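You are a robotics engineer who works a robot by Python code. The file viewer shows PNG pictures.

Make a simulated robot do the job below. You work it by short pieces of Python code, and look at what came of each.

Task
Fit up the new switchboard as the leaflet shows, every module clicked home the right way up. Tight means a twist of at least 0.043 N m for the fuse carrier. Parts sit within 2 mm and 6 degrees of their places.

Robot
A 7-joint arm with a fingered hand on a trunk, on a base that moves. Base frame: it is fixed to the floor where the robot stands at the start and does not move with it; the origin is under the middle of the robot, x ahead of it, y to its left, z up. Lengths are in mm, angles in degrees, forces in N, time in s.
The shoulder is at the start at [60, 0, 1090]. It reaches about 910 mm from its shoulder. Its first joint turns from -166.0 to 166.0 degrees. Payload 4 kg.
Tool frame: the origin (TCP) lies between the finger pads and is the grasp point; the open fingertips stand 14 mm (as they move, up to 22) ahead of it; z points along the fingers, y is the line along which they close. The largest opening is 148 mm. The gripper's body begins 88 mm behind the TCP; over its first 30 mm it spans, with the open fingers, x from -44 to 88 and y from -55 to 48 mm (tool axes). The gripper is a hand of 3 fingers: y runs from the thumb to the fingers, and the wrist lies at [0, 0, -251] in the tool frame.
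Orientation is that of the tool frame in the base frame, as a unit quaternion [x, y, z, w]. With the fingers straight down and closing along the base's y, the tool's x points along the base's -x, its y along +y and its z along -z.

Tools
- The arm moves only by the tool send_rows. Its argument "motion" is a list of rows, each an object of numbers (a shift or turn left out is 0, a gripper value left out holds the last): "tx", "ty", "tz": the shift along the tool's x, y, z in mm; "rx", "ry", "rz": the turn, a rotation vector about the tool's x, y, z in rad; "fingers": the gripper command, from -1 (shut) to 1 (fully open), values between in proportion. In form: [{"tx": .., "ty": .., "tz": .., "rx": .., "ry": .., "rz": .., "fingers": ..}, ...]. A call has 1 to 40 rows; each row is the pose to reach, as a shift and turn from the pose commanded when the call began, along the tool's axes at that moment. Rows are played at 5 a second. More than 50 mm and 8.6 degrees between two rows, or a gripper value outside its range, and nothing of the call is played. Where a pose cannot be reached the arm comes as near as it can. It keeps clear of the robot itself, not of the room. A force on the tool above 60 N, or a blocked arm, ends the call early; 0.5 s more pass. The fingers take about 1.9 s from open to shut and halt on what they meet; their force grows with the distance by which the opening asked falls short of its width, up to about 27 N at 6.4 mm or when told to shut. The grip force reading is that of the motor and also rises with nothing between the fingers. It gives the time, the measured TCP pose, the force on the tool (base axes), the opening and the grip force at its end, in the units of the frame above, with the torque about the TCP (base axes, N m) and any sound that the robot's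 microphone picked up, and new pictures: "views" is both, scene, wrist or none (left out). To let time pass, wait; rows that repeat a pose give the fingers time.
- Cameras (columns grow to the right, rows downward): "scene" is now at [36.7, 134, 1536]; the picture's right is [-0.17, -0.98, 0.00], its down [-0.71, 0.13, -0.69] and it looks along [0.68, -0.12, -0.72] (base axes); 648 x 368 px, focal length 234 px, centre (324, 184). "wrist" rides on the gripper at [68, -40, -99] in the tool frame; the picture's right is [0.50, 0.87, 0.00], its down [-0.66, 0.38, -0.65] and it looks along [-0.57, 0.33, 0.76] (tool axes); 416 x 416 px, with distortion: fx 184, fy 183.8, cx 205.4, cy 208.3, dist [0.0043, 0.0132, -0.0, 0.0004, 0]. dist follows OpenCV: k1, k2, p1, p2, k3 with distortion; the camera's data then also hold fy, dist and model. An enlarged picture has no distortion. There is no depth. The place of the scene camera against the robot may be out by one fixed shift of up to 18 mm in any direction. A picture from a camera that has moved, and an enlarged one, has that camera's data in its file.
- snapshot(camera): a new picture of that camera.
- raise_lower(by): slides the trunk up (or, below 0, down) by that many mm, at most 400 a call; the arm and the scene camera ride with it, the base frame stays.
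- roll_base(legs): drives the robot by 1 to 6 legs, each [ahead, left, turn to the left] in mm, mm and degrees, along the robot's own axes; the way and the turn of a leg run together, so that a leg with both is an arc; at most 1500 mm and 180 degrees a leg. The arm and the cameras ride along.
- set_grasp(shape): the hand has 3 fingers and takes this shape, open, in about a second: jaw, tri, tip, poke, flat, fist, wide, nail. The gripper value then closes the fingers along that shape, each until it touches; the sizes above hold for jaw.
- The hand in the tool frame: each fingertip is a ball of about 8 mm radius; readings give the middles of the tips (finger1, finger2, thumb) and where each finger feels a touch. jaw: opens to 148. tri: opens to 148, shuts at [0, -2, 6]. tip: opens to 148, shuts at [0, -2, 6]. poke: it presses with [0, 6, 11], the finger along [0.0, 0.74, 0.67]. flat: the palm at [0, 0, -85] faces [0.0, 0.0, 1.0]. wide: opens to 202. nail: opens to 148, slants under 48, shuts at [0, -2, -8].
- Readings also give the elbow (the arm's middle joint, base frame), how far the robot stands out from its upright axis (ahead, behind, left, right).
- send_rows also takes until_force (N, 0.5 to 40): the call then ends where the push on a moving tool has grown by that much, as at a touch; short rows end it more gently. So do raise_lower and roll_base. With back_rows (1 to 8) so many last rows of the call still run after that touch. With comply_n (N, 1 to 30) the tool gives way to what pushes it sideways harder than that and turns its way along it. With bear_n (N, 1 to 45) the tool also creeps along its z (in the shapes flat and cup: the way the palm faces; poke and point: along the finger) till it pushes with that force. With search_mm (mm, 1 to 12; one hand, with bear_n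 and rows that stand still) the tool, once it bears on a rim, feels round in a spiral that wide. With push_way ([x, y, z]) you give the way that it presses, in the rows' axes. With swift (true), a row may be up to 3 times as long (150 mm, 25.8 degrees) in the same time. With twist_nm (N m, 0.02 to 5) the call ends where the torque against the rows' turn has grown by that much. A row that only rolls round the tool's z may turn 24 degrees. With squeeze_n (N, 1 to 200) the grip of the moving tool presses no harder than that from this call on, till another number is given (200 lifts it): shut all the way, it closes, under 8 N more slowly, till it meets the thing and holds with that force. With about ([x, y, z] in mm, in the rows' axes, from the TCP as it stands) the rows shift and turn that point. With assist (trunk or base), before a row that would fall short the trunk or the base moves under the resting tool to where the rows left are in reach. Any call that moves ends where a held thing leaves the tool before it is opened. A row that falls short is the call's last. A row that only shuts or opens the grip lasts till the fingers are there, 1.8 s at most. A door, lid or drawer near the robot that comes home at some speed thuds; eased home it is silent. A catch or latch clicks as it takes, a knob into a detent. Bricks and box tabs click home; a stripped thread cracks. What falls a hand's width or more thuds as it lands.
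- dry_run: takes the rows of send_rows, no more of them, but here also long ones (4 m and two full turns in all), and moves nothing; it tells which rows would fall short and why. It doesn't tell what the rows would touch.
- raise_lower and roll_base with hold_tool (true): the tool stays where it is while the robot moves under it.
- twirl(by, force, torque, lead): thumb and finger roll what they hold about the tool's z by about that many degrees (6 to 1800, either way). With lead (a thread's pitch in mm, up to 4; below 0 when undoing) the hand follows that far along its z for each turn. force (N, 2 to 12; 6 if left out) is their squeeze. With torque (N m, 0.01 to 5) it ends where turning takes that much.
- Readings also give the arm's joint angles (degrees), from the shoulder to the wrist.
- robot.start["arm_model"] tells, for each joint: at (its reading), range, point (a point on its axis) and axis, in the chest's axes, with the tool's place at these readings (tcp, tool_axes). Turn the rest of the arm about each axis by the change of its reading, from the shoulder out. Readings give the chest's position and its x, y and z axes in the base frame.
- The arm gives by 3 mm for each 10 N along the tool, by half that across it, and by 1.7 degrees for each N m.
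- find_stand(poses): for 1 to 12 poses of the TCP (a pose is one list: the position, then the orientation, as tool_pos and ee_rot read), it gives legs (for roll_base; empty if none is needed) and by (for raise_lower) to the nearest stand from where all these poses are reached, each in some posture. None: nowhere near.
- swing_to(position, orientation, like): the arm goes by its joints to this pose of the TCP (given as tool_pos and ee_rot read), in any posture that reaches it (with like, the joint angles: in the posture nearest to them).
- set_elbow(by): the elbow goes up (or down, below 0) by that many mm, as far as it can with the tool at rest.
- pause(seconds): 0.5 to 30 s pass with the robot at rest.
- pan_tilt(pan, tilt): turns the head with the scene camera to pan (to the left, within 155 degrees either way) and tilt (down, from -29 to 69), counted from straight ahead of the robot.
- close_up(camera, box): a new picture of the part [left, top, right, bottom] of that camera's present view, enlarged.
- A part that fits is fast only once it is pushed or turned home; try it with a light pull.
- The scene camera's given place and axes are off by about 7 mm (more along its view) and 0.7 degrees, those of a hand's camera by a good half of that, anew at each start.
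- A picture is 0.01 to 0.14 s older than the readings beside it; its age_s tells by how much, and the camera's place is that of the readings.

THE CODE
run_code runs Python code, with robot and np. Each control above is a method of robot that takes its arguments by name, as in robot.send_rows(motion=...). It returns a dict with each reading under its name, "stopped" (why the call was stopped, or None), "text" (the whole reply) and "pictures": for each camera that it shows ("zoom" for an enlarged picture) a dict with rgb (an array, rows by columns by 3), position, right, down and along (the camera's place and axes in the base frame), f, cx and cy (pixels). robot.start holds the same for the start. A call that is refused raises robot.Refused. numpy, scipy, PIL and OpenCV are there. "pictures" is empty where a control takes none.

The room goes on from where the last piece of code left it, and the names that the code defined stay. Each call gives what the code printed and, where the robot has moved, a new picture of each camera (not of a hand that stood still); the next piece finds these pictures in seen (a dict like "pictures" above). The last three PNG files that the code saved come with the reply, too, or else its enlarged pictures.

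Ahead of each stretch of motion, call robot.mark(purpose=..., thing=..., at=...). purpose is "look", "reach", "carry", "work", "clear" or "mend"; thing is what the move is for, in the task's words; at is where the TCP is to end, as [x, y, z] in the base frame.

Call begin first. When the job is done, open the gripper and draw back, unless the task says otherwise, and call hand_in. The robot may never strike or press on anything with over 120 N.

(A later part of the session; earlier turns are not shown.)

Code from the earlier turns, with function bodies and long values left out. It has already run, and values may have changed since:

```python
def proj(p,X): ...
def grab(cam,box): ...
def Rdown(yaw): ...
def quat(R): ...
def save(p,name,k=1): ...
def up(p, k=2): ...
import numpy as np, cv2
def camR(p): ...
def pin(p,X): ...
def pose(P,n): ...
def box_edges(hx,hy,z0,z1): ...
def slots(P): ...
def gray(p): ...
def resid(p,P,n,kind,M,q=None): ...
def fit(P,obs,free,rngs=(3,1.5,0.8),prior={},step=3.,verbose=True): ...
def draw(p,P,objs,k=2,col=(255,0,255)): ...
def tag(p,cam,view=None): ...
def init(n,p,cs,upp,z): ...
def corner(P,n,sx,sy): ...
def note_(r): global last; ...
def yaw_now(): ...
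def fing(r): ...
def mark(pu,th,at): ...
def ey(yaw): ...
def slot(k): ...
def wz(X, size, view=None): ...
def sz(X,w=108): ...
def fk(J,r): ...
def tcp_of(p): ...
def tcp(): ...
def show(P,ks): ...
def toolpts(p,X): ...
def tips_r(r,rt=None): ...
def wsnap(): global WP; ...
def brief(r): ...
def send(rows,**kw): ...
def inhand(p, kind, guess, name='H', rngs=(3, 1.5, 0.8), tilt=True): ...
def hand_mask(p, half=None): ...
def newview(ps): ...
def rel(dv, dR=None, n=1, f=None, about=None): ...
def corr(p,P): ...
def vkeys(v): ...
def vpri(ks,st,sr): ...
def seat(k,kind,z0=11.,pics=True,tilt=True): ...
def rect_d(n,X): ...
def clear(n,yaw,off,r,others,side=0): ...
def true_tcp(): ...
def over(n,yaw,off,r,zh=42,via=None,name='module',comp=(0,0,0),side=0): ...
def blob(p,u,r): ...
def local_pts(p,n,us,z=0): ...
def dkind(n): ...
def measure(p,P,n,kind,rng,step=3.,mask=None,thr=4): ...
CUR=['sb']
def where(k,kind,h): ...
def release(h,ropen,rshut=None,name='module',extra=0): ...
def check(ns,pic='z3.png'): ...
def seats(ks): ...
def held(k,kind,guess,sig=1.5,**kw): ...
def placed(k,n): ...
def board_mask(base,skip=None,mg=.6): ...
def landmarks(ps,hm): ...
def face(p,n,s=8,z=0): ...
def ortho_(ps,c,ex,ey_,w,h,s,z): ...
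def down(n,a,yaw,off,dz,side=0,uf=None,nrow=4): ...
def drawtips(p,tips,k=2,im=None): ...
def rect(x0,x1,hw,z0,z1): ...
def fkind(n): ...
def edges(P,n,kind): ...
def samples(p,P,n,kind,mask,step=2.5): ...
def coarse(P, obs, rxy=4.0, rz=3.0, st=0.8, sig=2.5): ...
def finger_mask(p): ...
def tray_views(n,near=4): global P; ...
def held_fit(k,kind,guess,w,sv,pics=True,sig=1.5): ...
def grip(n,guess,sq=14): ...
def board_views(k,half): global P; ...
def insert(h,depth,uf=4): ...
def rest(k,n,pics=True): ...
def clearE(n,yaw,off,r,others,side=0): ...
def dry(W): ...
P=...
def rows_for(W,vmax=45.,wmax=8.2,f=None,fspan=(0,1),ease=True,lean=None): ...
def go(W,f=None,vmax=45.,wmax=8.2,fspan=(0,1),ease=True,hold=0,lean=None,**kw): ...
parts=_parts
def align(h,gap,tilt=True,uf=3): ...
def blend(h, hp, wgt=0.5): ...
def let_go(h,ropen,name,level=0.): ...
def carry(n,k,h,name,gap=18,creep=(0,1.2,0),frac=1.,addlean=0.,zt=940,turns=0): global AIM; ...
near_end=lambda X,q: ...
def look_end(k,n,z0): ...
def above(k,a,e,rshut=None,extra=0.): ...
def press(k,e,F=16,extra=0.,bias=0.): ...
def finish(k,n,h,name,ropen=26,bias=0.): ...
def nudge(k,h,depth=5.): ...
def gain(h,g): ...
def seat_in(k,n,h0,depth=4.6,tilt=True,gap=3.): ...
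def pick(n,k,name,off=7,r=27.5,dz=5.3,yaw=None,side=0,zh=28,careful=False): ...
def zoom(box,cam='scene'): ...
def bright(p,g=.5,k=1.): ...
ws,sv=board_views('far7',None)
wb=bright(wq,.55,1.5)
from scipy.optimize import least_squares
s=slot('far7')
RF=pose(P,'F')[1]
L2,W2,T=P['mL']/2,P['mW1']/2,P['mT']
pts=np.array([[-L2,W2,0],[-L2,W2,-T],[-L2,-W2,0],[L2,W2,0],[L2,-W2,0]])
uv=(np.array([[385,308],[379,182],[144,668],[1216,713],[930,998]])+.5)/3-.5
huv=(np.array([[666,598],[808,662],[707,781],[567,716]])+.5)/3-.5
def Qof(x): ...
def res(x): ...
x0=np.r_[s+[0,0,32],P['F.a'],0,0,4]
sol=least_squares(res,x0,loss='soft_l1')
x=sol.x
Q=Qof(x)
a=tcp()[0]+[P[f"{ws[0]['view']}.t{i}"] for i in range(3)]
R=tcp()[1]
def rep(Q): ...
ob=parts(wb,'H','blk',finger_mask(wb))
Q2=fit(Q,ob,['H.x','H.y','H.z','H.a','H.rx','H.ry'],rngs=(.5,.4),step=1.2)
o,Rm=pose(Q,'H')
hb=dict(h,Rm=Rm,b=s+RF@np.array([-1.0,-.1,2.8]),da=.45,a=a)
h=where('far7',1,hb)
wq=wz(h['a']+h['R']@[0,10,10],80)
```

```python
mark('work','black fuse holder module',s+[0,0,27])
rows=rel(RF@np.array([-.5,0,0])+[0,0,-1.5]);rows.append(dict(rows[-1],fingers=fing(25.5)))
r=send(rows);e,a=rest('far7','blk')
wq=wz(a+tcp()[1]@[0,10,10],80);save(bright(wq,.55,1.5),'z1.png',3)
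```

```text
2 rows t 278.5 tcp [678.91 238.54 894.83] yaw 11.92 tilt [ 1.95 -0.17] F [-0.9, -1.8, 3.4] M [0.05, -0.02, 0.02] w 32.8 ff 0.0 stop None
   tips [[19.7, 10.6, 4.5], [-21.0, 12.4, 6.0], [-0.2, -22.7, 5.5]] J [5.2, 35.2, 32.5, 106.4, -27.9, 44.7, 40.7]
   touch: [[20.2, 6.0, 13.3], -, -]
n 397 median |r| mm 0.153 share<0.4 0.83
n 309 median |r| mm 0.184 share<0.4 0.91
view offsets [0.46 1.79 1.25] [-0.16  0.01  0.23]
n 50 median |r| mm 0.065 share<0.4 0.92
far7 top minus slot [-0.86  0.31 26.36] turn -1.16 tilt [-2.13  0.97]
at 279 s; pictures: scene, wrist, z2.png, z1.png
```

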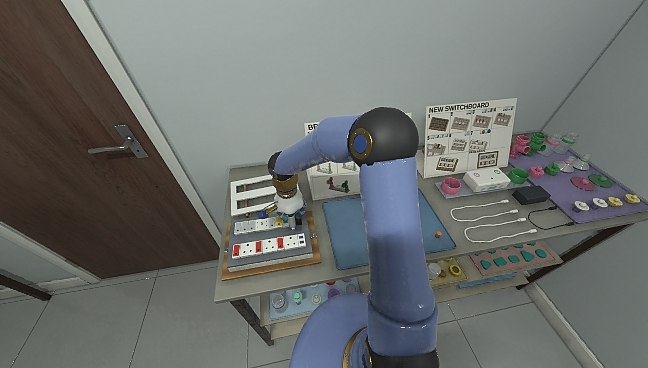

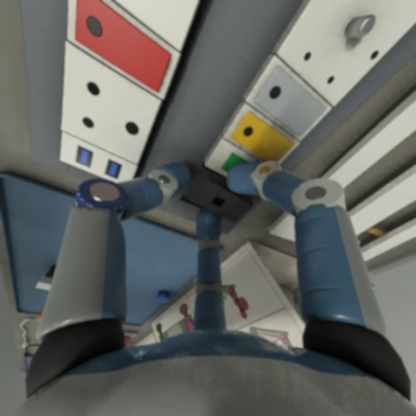

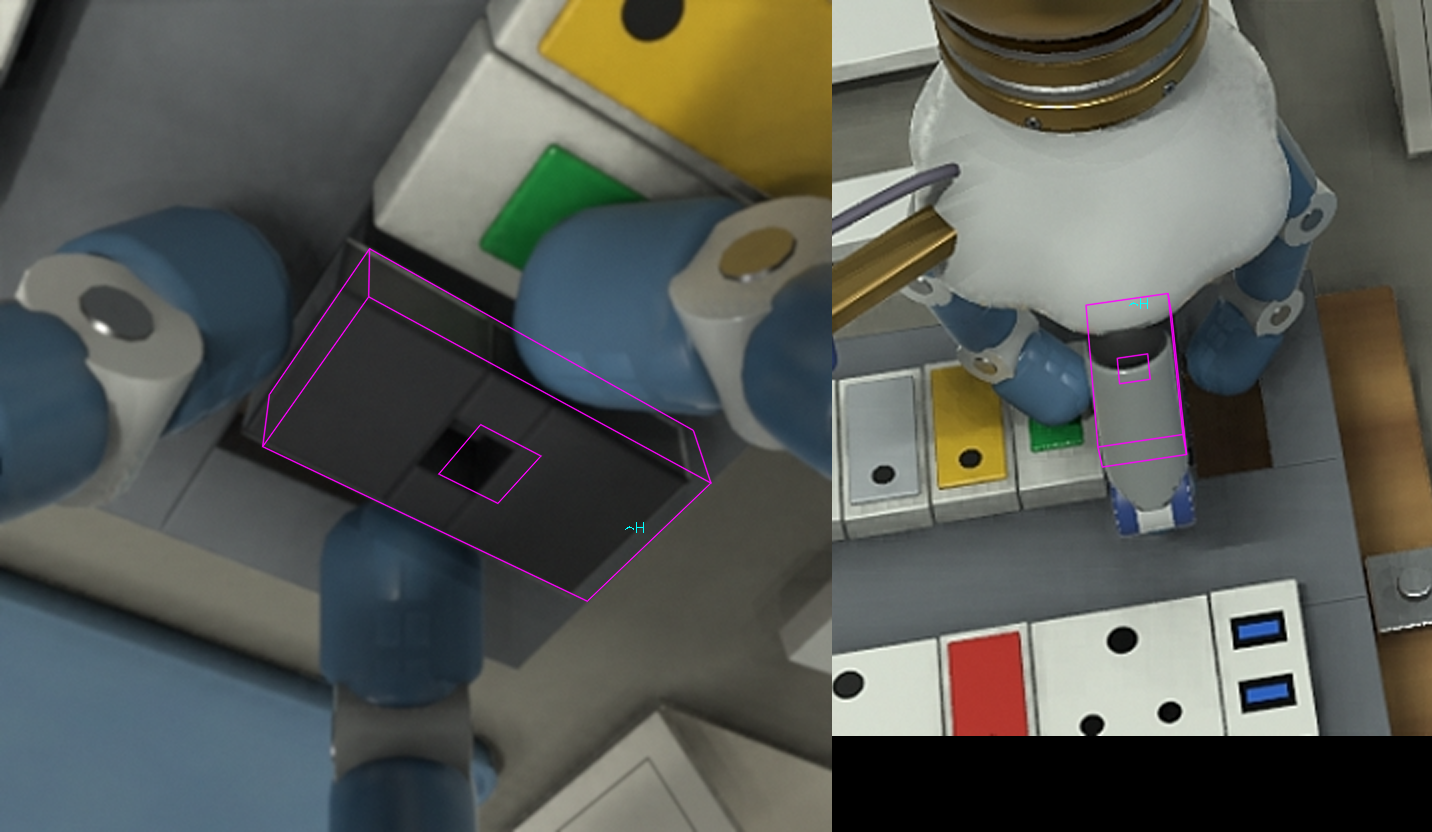

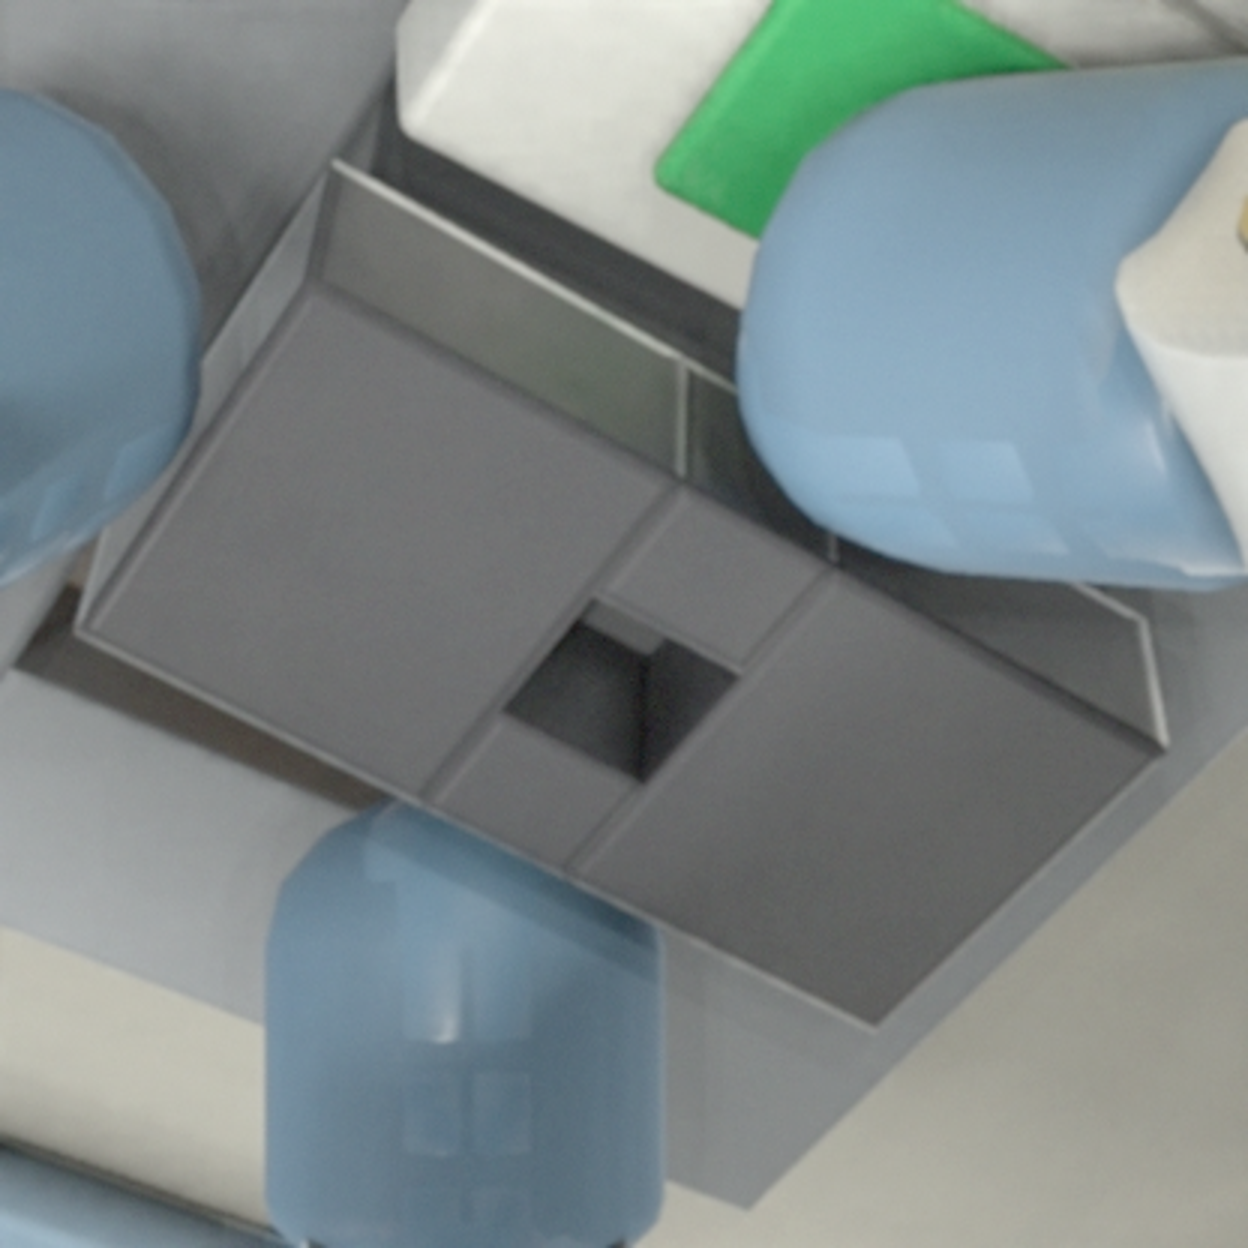

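```python
def corner_fit(wq,pts,px,x0,k='far7',kz=3):
    ws,sv=board_views(k,None);wb=bright(wq,.55,1.5);wb['view']=ws[0]['view'];wb['tcp']=tcp();wb['tips']=last['fingertips']
    uv=(np.array(px)+.5)/kz-.5;s=slot(k)
    def res(x):
        Q=Qof(x);o,Rm=pose(Q,'H');return (pin(corr(wb,Q),o+np.array(pts)@Rm.T)[0]-uv).ravel()
    sol=least_squares(res,x0,loss='soft_l1');Q=Qof(sol.x);o,Rm=pose(Q,'H');b=o-Rm[:,2]*P['mH']
    a=tcp()[0]+[P[f"{ws[0]['view']}.t{i}"] for i in range(3)]
    print(np.round(sol.fun,1));print('top-slot',RF.T@(o-s),'bottom-slot',RF.T@(b-s),'turn',Q['H.a']-P['F.a'],'tilt',np.degrees((RF.T@Rm)[:2,2]),'top in hand',tcp()[1].T@(o-a))
    save(draw(wb,Q,[('H',1),('H',fkind('blk'))],k=3),'z1.png');return Q,a
hs=3.97
Q,a=corner_fit(wq,[[-L2,W2,0],[-L2,W2,-T],[-L2,-W2,0],[L2,W2,0],[L2,W2,-T],[L2,-W2,0],[-hs,hs,0],[hs,hs,0],[hs,-hs,0],[-hs,-hs,0]],
  [(308,283),(334,158),(75,630),(1168,750),(1145,618),(875,1030),(594,597),(742,673),(643,786),(502,712)],np.r_[s+[0,0,26],P['F.a'],0,0])
```

```text
n 397 median |r| mm 0.154 share<0.4 0.83
n 308 median |r| mm 0.183 share<0.4 0.91
view offsets [0.46 1.8  1.25] [-0.16  0.01  0.24]
[ 0.2 -0.6 -0.4  1.3 -0.3  0.6  0.1  0.8 -0.1  0.5  0.  -0.6  0.  -0.7  0.6  0.4  0.6 -0.6 -0.9 -0.7]
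top-slot [-3.25 -0.69 25.33] bottom-slot [-0.59  0.59 -3.53] turn 0.32497747966751334 tilt [-5.25 -2.54] top in hand [0.08 8.34 2.32]
at 279 s; pictures: z1.png
```

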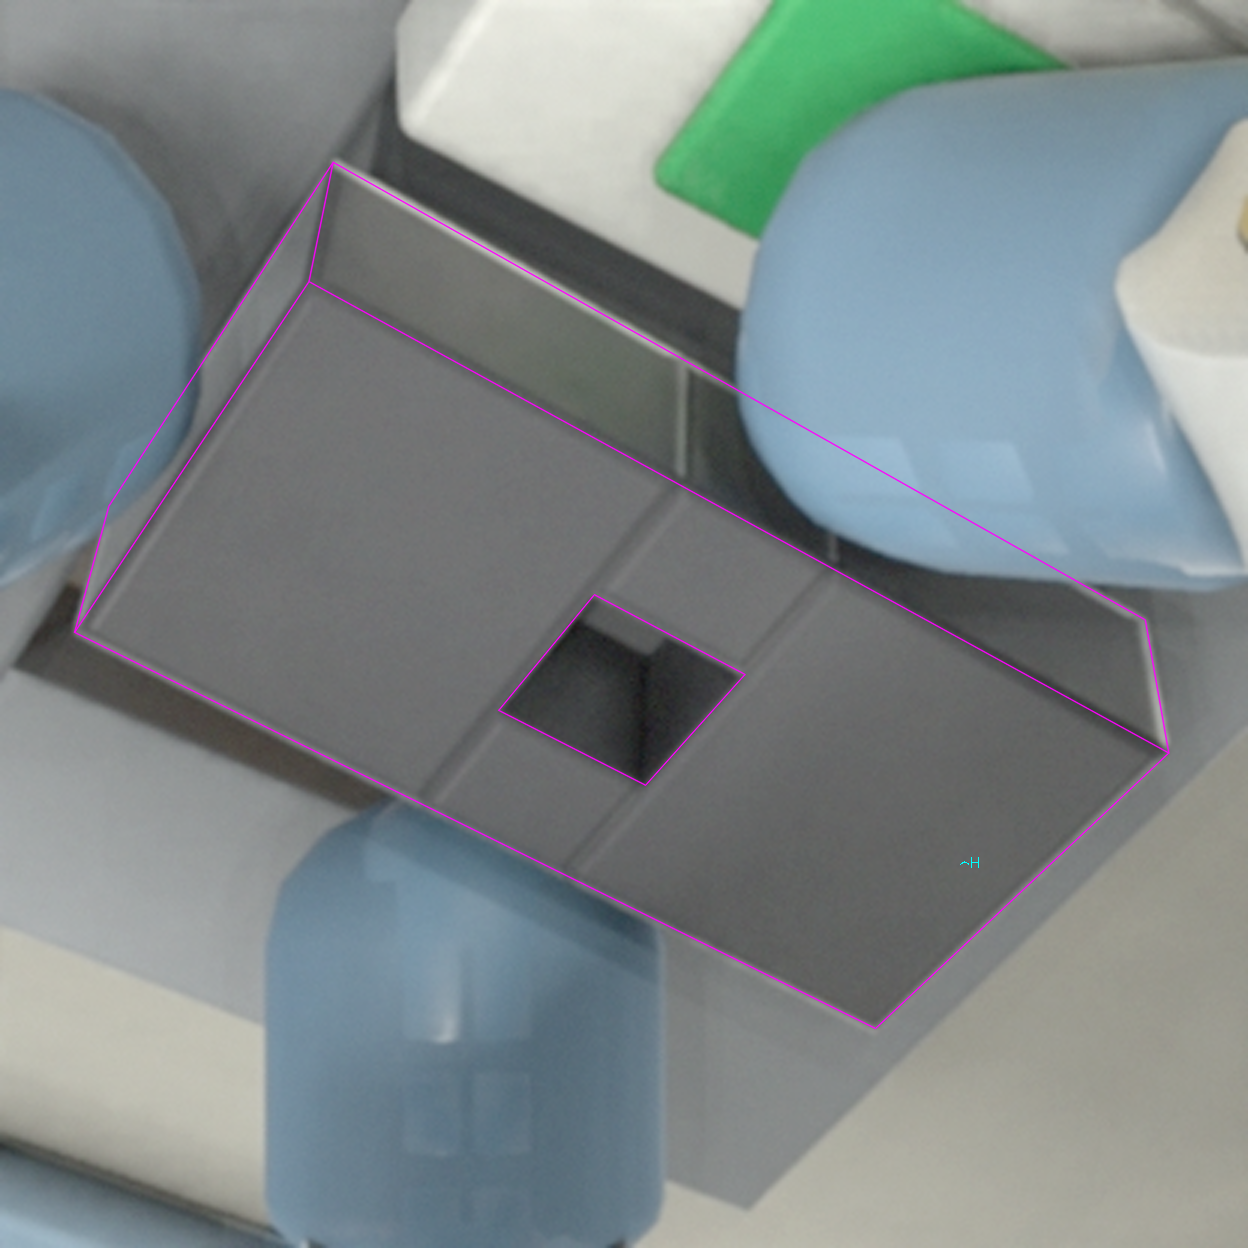

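```python
e2=np.array([-1.0,-.7,25.8])
above('far7',a,e2,extra=.5);ok=press('far7',e2,extra=0.,bias=-.3);print('snap',ok)
if ok: placed('far7','blk')
save(sz(slot('far7')+[0,0,15],70),'z3.png',2)
```

```text
5 rows t 280.8 tcp [691.33 242.41 912.42] yaw 12.04 tilt [-0.04 -0.25] F [-0.1, -0.4, -0.4] M [-0.03, -0.04, -0.01] w 0.0 ff 14.4 stop None
   tips [[6.3, 3.7, 6.2], [-4.7, 3.5, 6.0], [-0.5, -5.5, 5.6]] J [6.3, 36.0, 33.8, 101.5, -25.3, 50.4, 37.2]
n 494 median |r| mm 0.179 share<0.4 0.81
n 396 median |r| mm 0.18 share<0.4 0.89
view offsets [-1.03  0.25  0.62] [-0.17 -0.02  0.18]
tips off the top centre [0.51 0.   0.  ]
12 rows t 283.4 tcp [692.33 242.33 895.1 ] yaw 11.95 tilt [-0.04 -0.13] F [-0.4, -0.3, 2.9] M [0.01, -0.01, -0.03] w 0.0 ff 14.2 stop stopped in row 11: the force on the tool changed by as much as was asked; the commanded pose now lies on the row's line, as far along as the tool got
   tips [[6.1, 3.3, 6.2], [-4.7, 3.5, 6.0], [-0.5, -5.5, 5.6]] J [6.1, 38.3, 33.7, 101.6, -27.5, 48.7, 38.9]
   heard: snap
   stopped in row 11: the force on the tool changed by as much as was asked; the commanded pose now lies on the row's line, as far along as the tool got
snap True
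at 283 s; pictures: scene, wrist, z3.png
```

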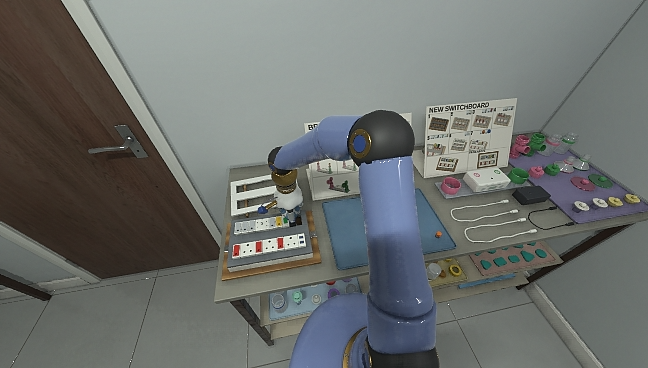

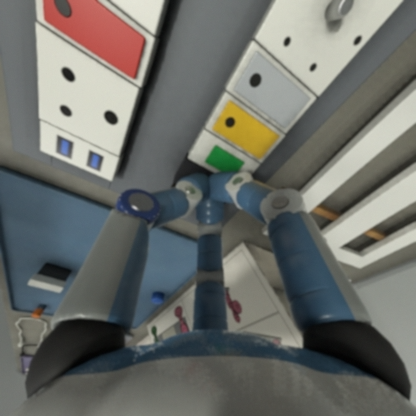

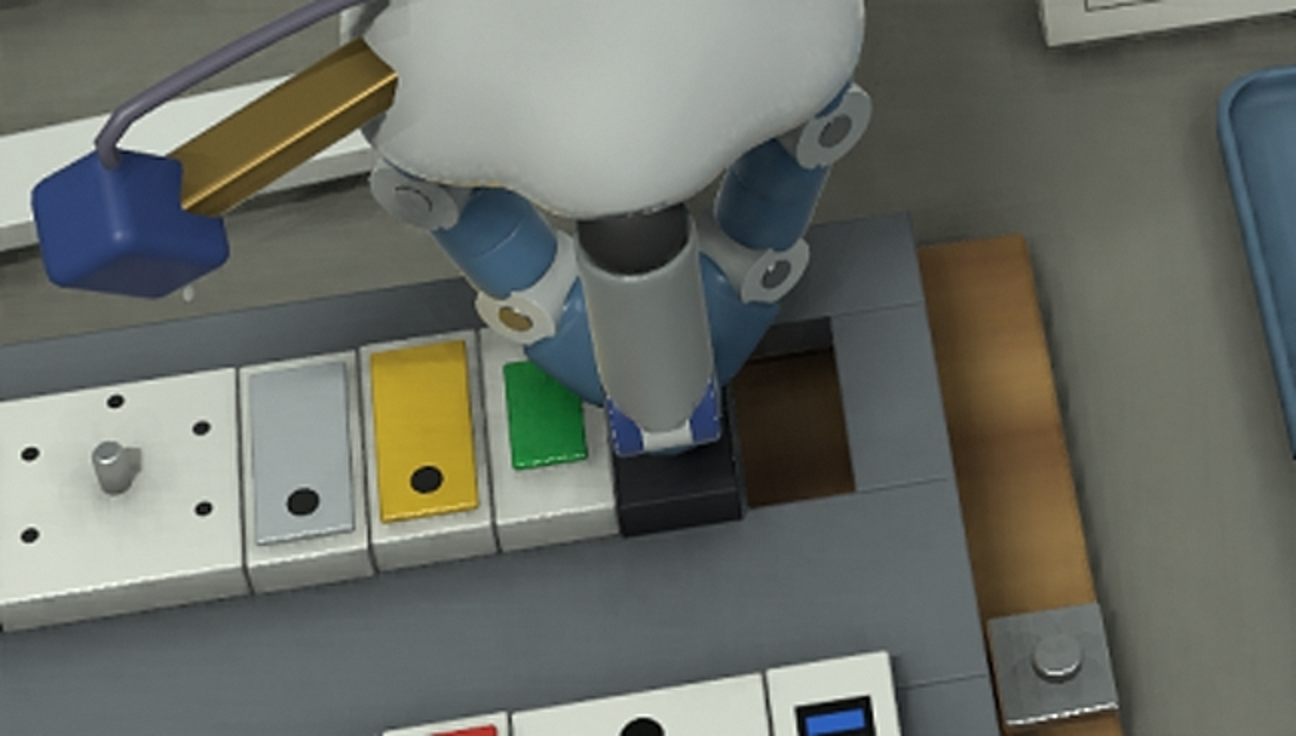

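```python
h=pick('wht',0,'white blank module',dz=5.5)
```

```text
wht yaw 1.3878146674123186 [(148.3, 'fuse', 4.3), (154.1, 'knob', 4.3), (178.4, 'fuse', 4.3)]
10 rows t 286.1 tcp [633.89 -80.67 882.53] yaw 1.18 tilt [-0.23  0.17] F [0.2, 0.6, 0.4] M [-0.01, 0.01, 0.0] w 39.3 ff 0.0 stop None
   tips [[23.9, 12.6, 5.9], [-24.6, 14.0, 6.3], [-0.2, -28.2, 6.4]] J [48.8, 24.8, 27.3, 125.4, -19.9, 34.2, 2.1]
n 36 median |r| mm 0.014 share<0.4 1.0
view offset [1.66 1.39 0.54] module moved [-0.29 -0.24  0.23]
tcp minus aim [-0.2   0.73  0.48]
4 rows t 287.6 tcp [632.43 -80.02 860.82] yaw 1.66 tilt [0.27 0.07] F [0.1, 0.4, -0.4] M [-0.01, 0.04, -0.01] w 39.3 ff 0.1 stop None
   tips [[23.9, 12.6, 5.9], [-24.6, 14.0, 6.3], [-0.2, -28.2, 6.4]] J [48.2, 27.7, 26.1, 126.6, -23.7, 30.1, 4.6]
n 38 median |r| mm 0.021 share<0.4 1.0
view offset [ 0.36 -0.25 -0.04] module moved [-0.06  0.04 -0.06]
module top in tool [-0.06  9.59  6.24] yaw err 0.27
1 rows t 289.1 tcp [632.59 -80.02 860.81] yaw 1.64 tilt [0.26 0.07] F [-0.1, 0.0, 0.0] M [0.0, 0.0, 0.0] w 24.1 ff 9.8 stop None
   tips [[17.1, 9.8, 5.2], [-16.4, 8.4, 5.5], [-0.1, -18.5, 5.4]] J [48.2, 27.7, 26.1, 126.6, -23.7, 30.1, 4.7]
   mean force: [0.02, -0.12, 0.14]
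   touch: [[12.3, 8.9, 4.7], [-10.1, 8.7, 5.9], [-0.1, -12.3, 5.1]]
n 43 median |r| mm 0.022 share<0.4 0.95
in hand top [ 0.52 10.43  5.25] ang 0.11 | bottom minus slot (up,left,z) [ -25.12 -453.8   -42.1 ] turn needed 9.36 tilt [0.65 0.02] vs hand [-0.18  0.9 ]
at 289 s; pictures: scene, wrist, z2.png, z1.png
```

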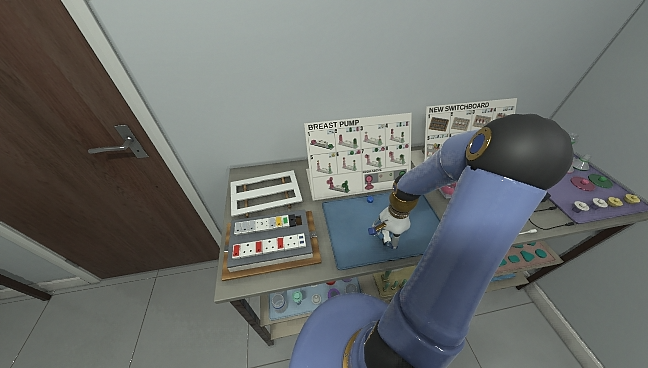

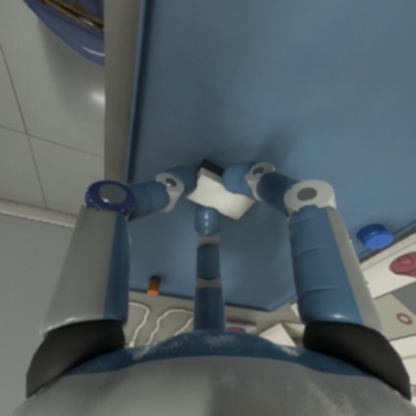

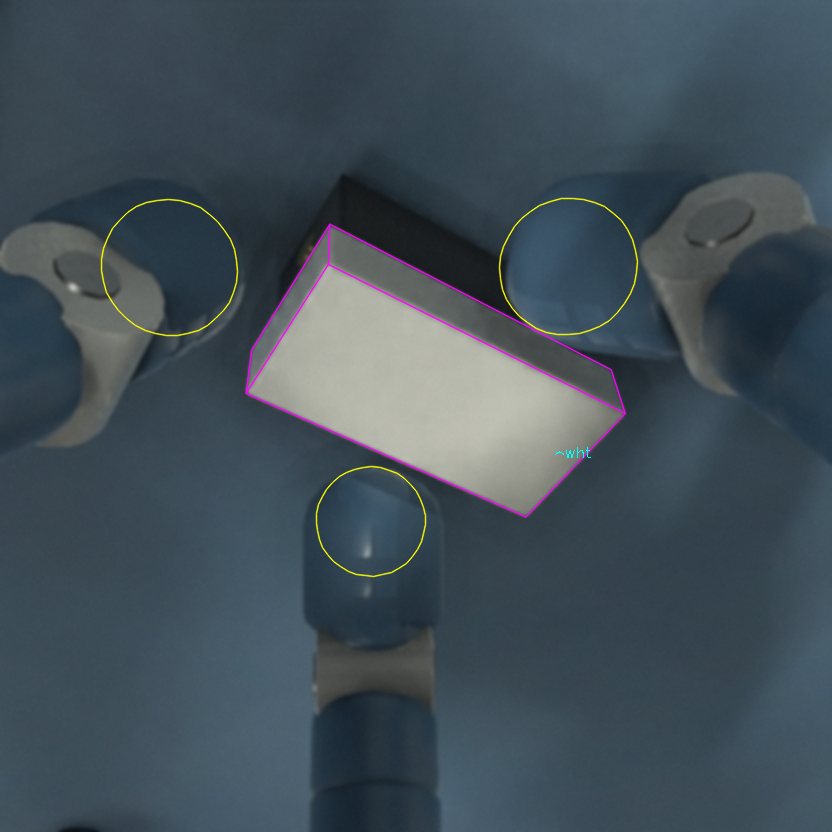

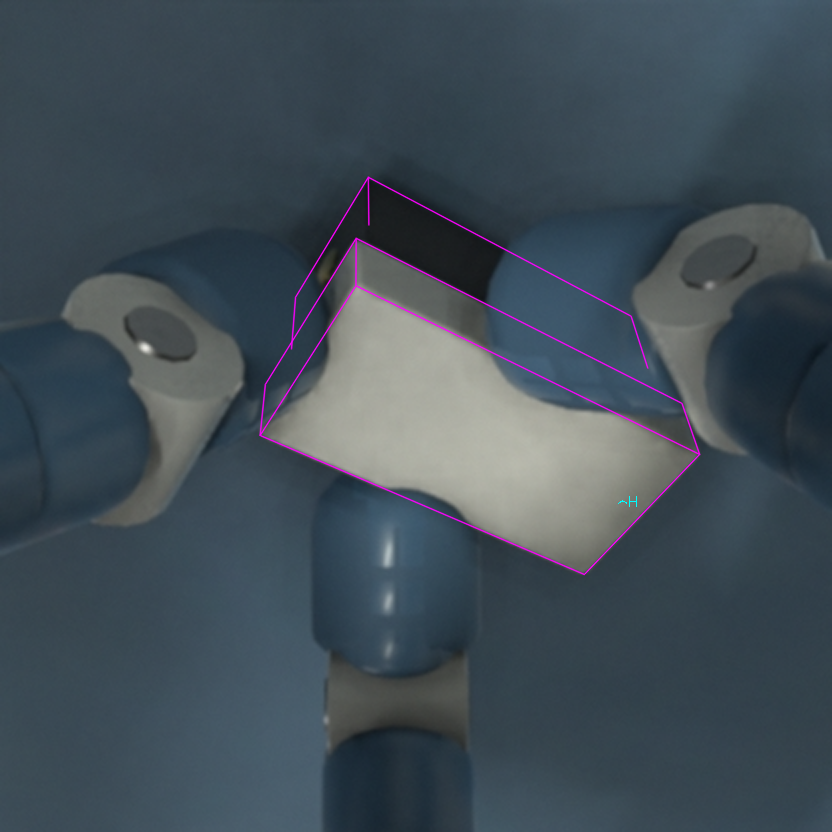

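```python
hw=h
seats(['far0','far1','far2','far3','far4','far5','far6','far7'])
FU1=wz(np.array([662,-268.6,836.]),36);FU1['tcp']=tcp();KN2=wz(np.array([824.6,-51.5,833.]),50);KN2['tcp']=tcp()
save(np.hstack([bright(FU1,.6,1.3)['rgb'],bright(KN2,.7,1.2)['rgb']]),'z1.png',2)
CS=[grab('scene',b) for b in ([222,165,310,222],[225,170,275,200],[260,165,310,195],[225,192,275,222],[260,186,310,216])]
save(CS[0],'z2.png',2)
print({k:v for k,v in P.items() if k.startswith('C.')})
```

```text
far0 g2 top [ 0.   -0.01 10.26] turn 0.12
far1 g3 top [ 0.01 -0.02  9.8 ] turn 0.22
far2 g4 top [ 0.01 -0.02  9.7 ] turn 0.08
far3 dim top [ 0.   -0.01  9.67] turn 0.09
far4 g1 top [ 0.   -0.    9.37] turn -0.78
far5 yel top [ 0.   -0.01 10.33] turn 0.42
far6 grn top [ 0.   -0.01 10.26] turn 1.00
far7 blk top [-0.    0.01  9.1 ] turn -1.76
{'C.x': 853.6374191218781, 'C.y': 375.27591239927375, 'C.a': 15.93051754687108, 'C.z': 848.0}
at 289 s; pictures: z1.png, z2.png
```

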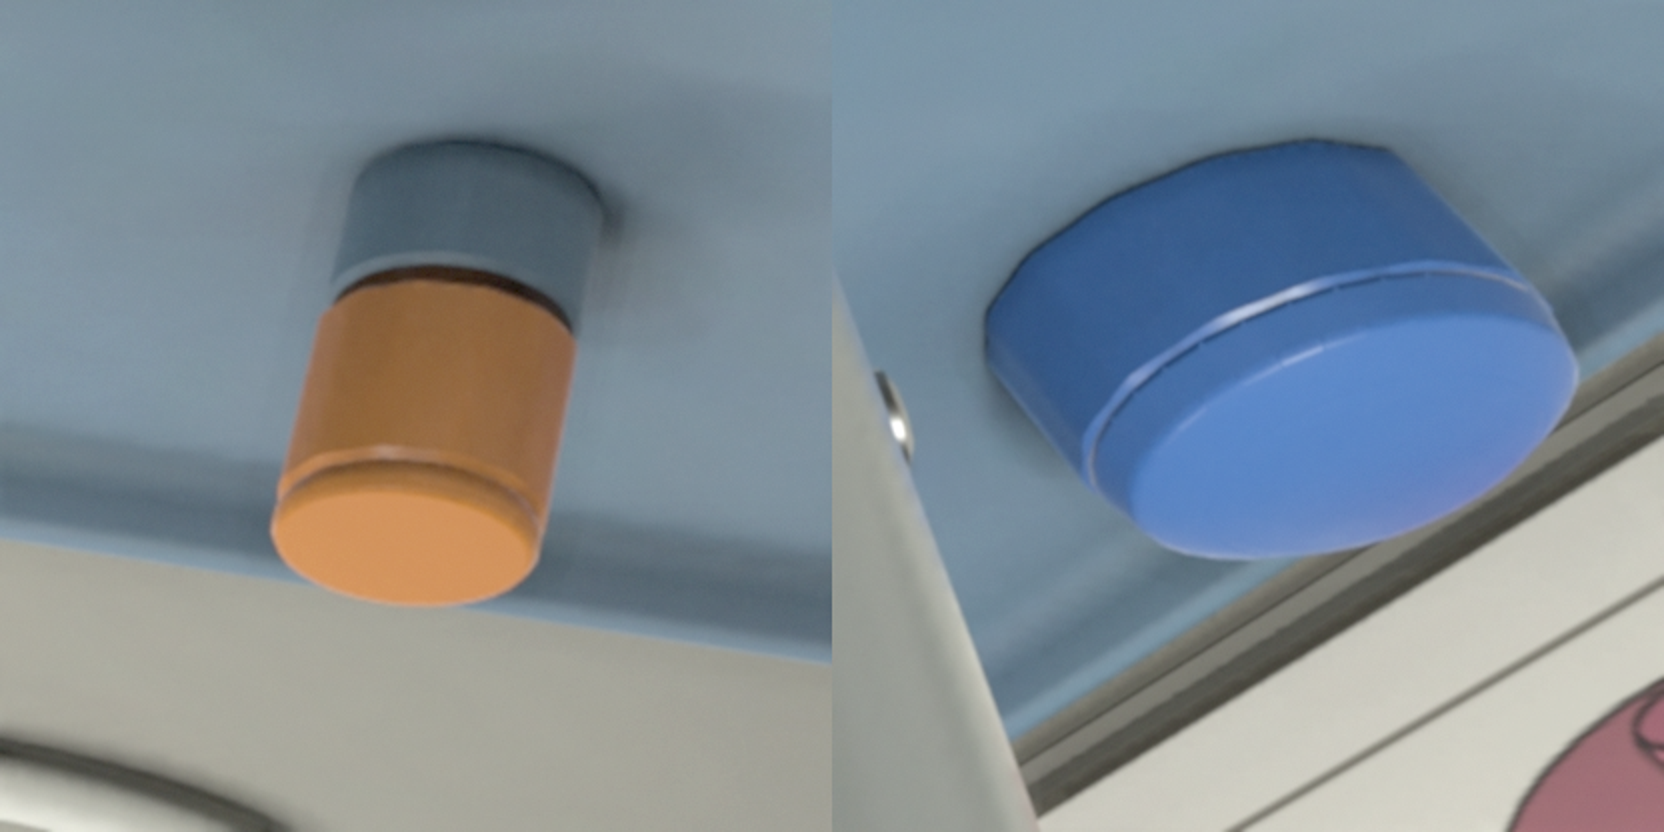

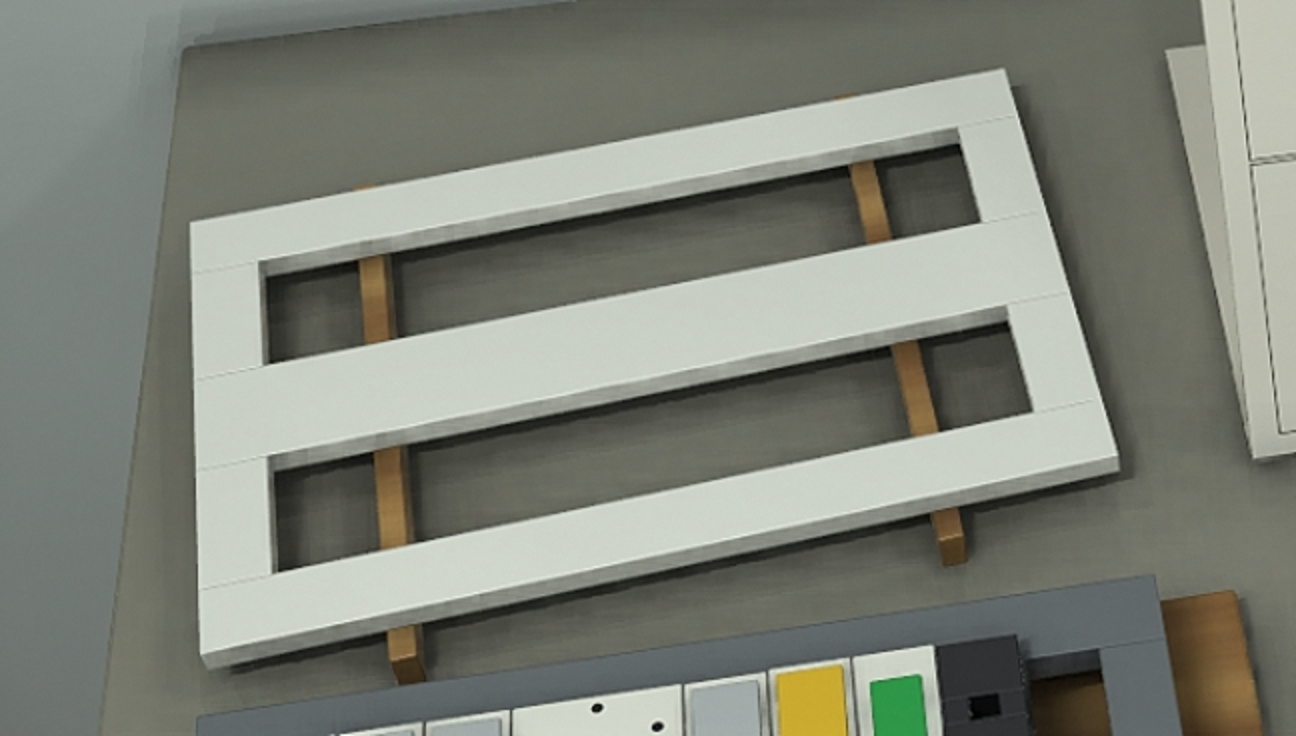

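```python
CUR[0]='wht'
h0=carry('wht','far8',hw,'white blank module',gap=20,creep=(0,1.5,0),addlean=1.,zt=944)
```

```text
lean [-1.9   0.09  0.  ] yaw 1.6417991014021733 -> 10.996904499567698
10 rows t 291.6 tcp [680.33 217.52 920.12] yaw 10.71 tilt [1.75 0.29] F [0.0, -0.5, -0.2] M [-0.02, -0.01, -0.02] w 23.7 ff 10.0 stop None
   tips [[17.1, 9.8, 5.2], [-16.4, 8.4, 5.5], [-0.1, -16.9, 5.0]] J [11.4, 32.1, 36.4, 107.9, -26.5, 46.8, 38.3]
   touch: [[12.1, 9.1, 4.9], [-12.0, 8.3, 5.7], [0.7, -11.9, 4.7]]
n 393 median |r| mm 0.24 share<0.4 0.84
n 336 median |r| mm 0.195 share<0.4 0.85
view offsets [ 0.27  1.35 -0.87] [-0.15 -0.01  0.21]
n 42 median |r| mm 0.053 share<0.4 1.0
in hand top [ 0.58 11.02  4.93] ang -0.46 | bottom minus slot (up,left,z) [-3.7   0.75 16.94] turn needed 0.85 tilt [0.56 0.2 ] vs hand [-0.16  2.33]
tcp minus aim [-2.11  0.42 -3.32]
at 292 s; pictures: scene, wrist, z1.png
```

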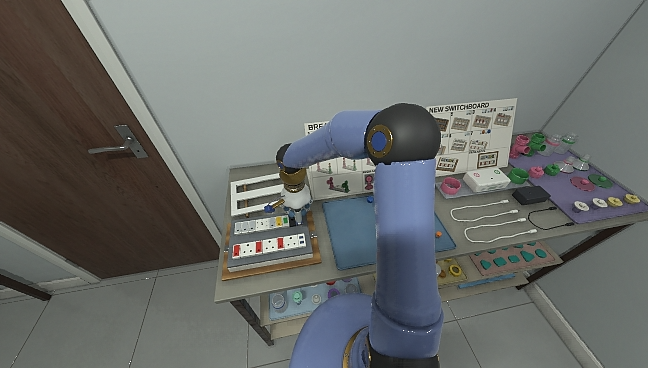

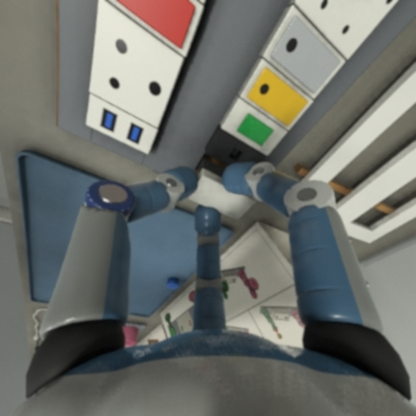

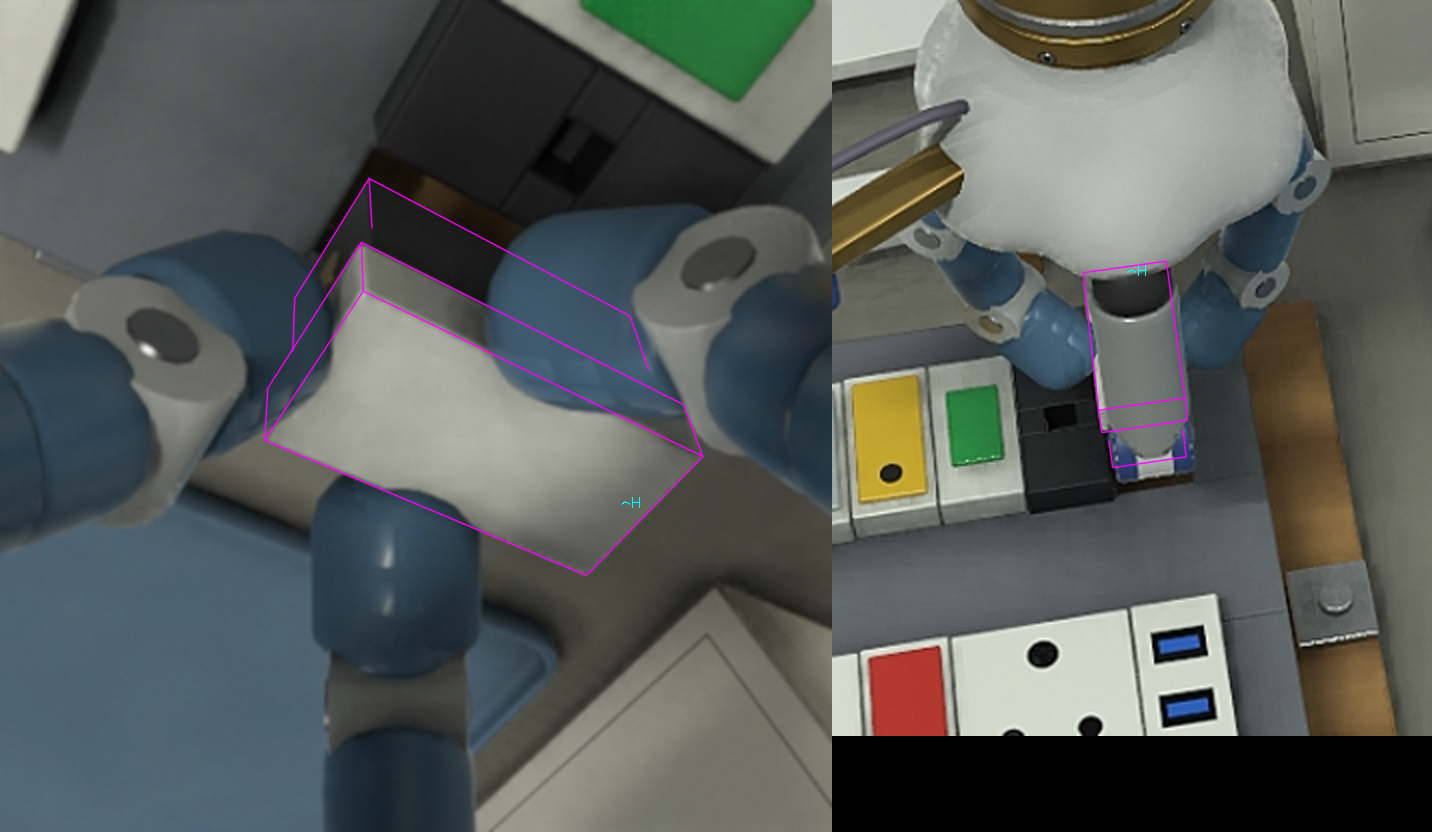

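```python
HO1=wz(slot('far7')+[0,0,10.45],36);HO1['tcp']=tcp();HO1off=h0['a']-tcp()[0];save(bright(HO1,.5,2.),'z3.png',2)
h,ok=seat_in('far8','wht',h0,depth=5.)
if ok: ok=finish('far8','wht',h,'white blank module',ropen=25.5,bias=-.3)
print(ok)
```

```text
4 rows t 292.8 tcp [686.64 217.81 905.69] yaw 11.47 tilt [1.7 0.4] F [-0.6, 0.4, 0.6] M [-0.01, -0.01, -0.03] w 24.0 ff 10.0 stop None
   tips [[16.9, 9.7, 5.1], [-15.8, 9.6, 6.4], [-0.1, -16.9, 5.0]] J [10.8, 34.1, 35.4, 107.2, -27.7, 45.6, 37.9]
   touch: [[10.6, 10.1, 4.5], [-10.6, 9.0, 5.9], [0.4, -12.1, 4.9]]
n 355 median |r| mm 0.216 share<0.4 0.83
n 330 median |r| mm 0.204 share<0.4 0.85
view offsets [-0.71  1.04  0.47] [-0.08 -0.06  0.23]
n 27 median |r| mm 0.023 share<0.4 1.0
in hand top [ 0.1  11.21  5.43] ang -0.31 | bottom minus slot (up,left,z) [ 2.34 -0.24  3.36] turn needed -0.06 tilt [-0.66 -0.55] vs hand [0.48 1.08]
blended e [ 2.03 -0.41  3.36] turn 0.01
4 rows t 294.1 tcp [684.07 217.6  899.35] yaw 11.67 tilt [1.66 0.41] F [-0.6, -0.2, -0.2] M [-0.03, -0.03, 0.01] w 24.3 ff 13.6 stop None
   tips [[16.9, 9.7, 5.1], [-15.8, 8.9, 4.6], [0.4, -16.4, 4.4]] J [10.2, 34.6, 34.8, 107.8, -28.3, 44.6, 38.5]
   touch: [[12.9, 8.8, 4.7], [-9.7, 8.8, 4.5], [-0.1, -11.6, 4.9]]
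n 336 median |r| mm 0.148 share<0.4 0.86
n 310 median |r| mm 0.167 share<0.4 0.86
view offsets [0.52 1.4  0.18] [-0.12 -0.08  0.18]
n 25 median |r| mm 0.028 share<0.4 1.0
in hand top [ 0.07 11.44  5.53] ang -0.20 | bottom minus slot (up,left,z) [ 0.79 -0.11 -3.38] turn needed -0.37 tilt [0.31 0.01] vs hand [-0.08  2.02]
1 rows t 295.4 tcp [684.22 217.88 899.23] yaw 11.68 tilt [1.68 0.44] F [0.5, -0.7, 0.0] M [-0.03, 0.0, 0.02] w 34.6 ff 0.1 stop None
   tips [[21.2, 12.7, 6.5], [-22.1, 11.6, 6.2], [-0.1, -24.0, 5.1]] J [10.2, 34.6, 34.8, 107.8, -28.3, 44.5, 38.5]
   mean force: [-0.38, -0.44, 0.29]
n 345 median |r| mm 0.161 share<0.4 0.82
n 308 median |r| mm 0.201 share<0.4 0.87
view offsets [0.57 1.43 0.13] [-0.08 -0.05  0.22]
n 50 median |r| mm 0.016 share<0.4 1.0
far8 top minus slot [ 0.99  0.25 25.51] turn 0.23 tilt [0.83 0.25]
5 rows t 297.7 tcp [695.14 220.2  912.12] yaw 11.82 tilt [-0.13 -0.14] F [-0.3, 0.3, -1.4] M [0.0, 0.02, 0.01] w 0.2 ff 14.2 stop None
   tips [[5.9, 4.2, 6.4], [-6.5, 3.7, 7.3], [-0.3, -6.5, 7.4]] J [10.6, 35.8, 35.5, 103.0, -26.4, 49.8, 35.8]
n 349 median |r| mm 0.13 share<0.4 0.8
n 365 median |r| mm 0.203 share<0.4 0.84
view offsets [0.54 0.32 0.06] [-0.13 -0.14  0.17]
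tips off the top centre [-0.46 -1.19  0.  ]
12 rows t 300.2 tcp [696.77 220.72 896.04] yaw 11.70 tilt [ 0.01 -0.12] F [0.6, -0.6, 1.4] M [-0.02, -0.02, -0.03] w 0.2 ff 14.0 stop stopped in row 10: the force on the tool changed by as much as was asked; the commanded pose now lies on the row's line, as far along as the tool got
   tips [[5.9, 4.2, 6.4], [-4.6, 3.5, 6.0], [0.4, -4.7, 5.6]] J [9.6, 37.3, 34.1, 103.6, -27.4, 47.8, 36.5]
   heard: snap
   stopped in row 10: the force on the tool changed by as much as was asked; the commanded pose now lies on the row's line, as far along as the tool got
snap True
True
at 300 s; pictures: scene, wrist, z3.png, z1.png, z2.png
```

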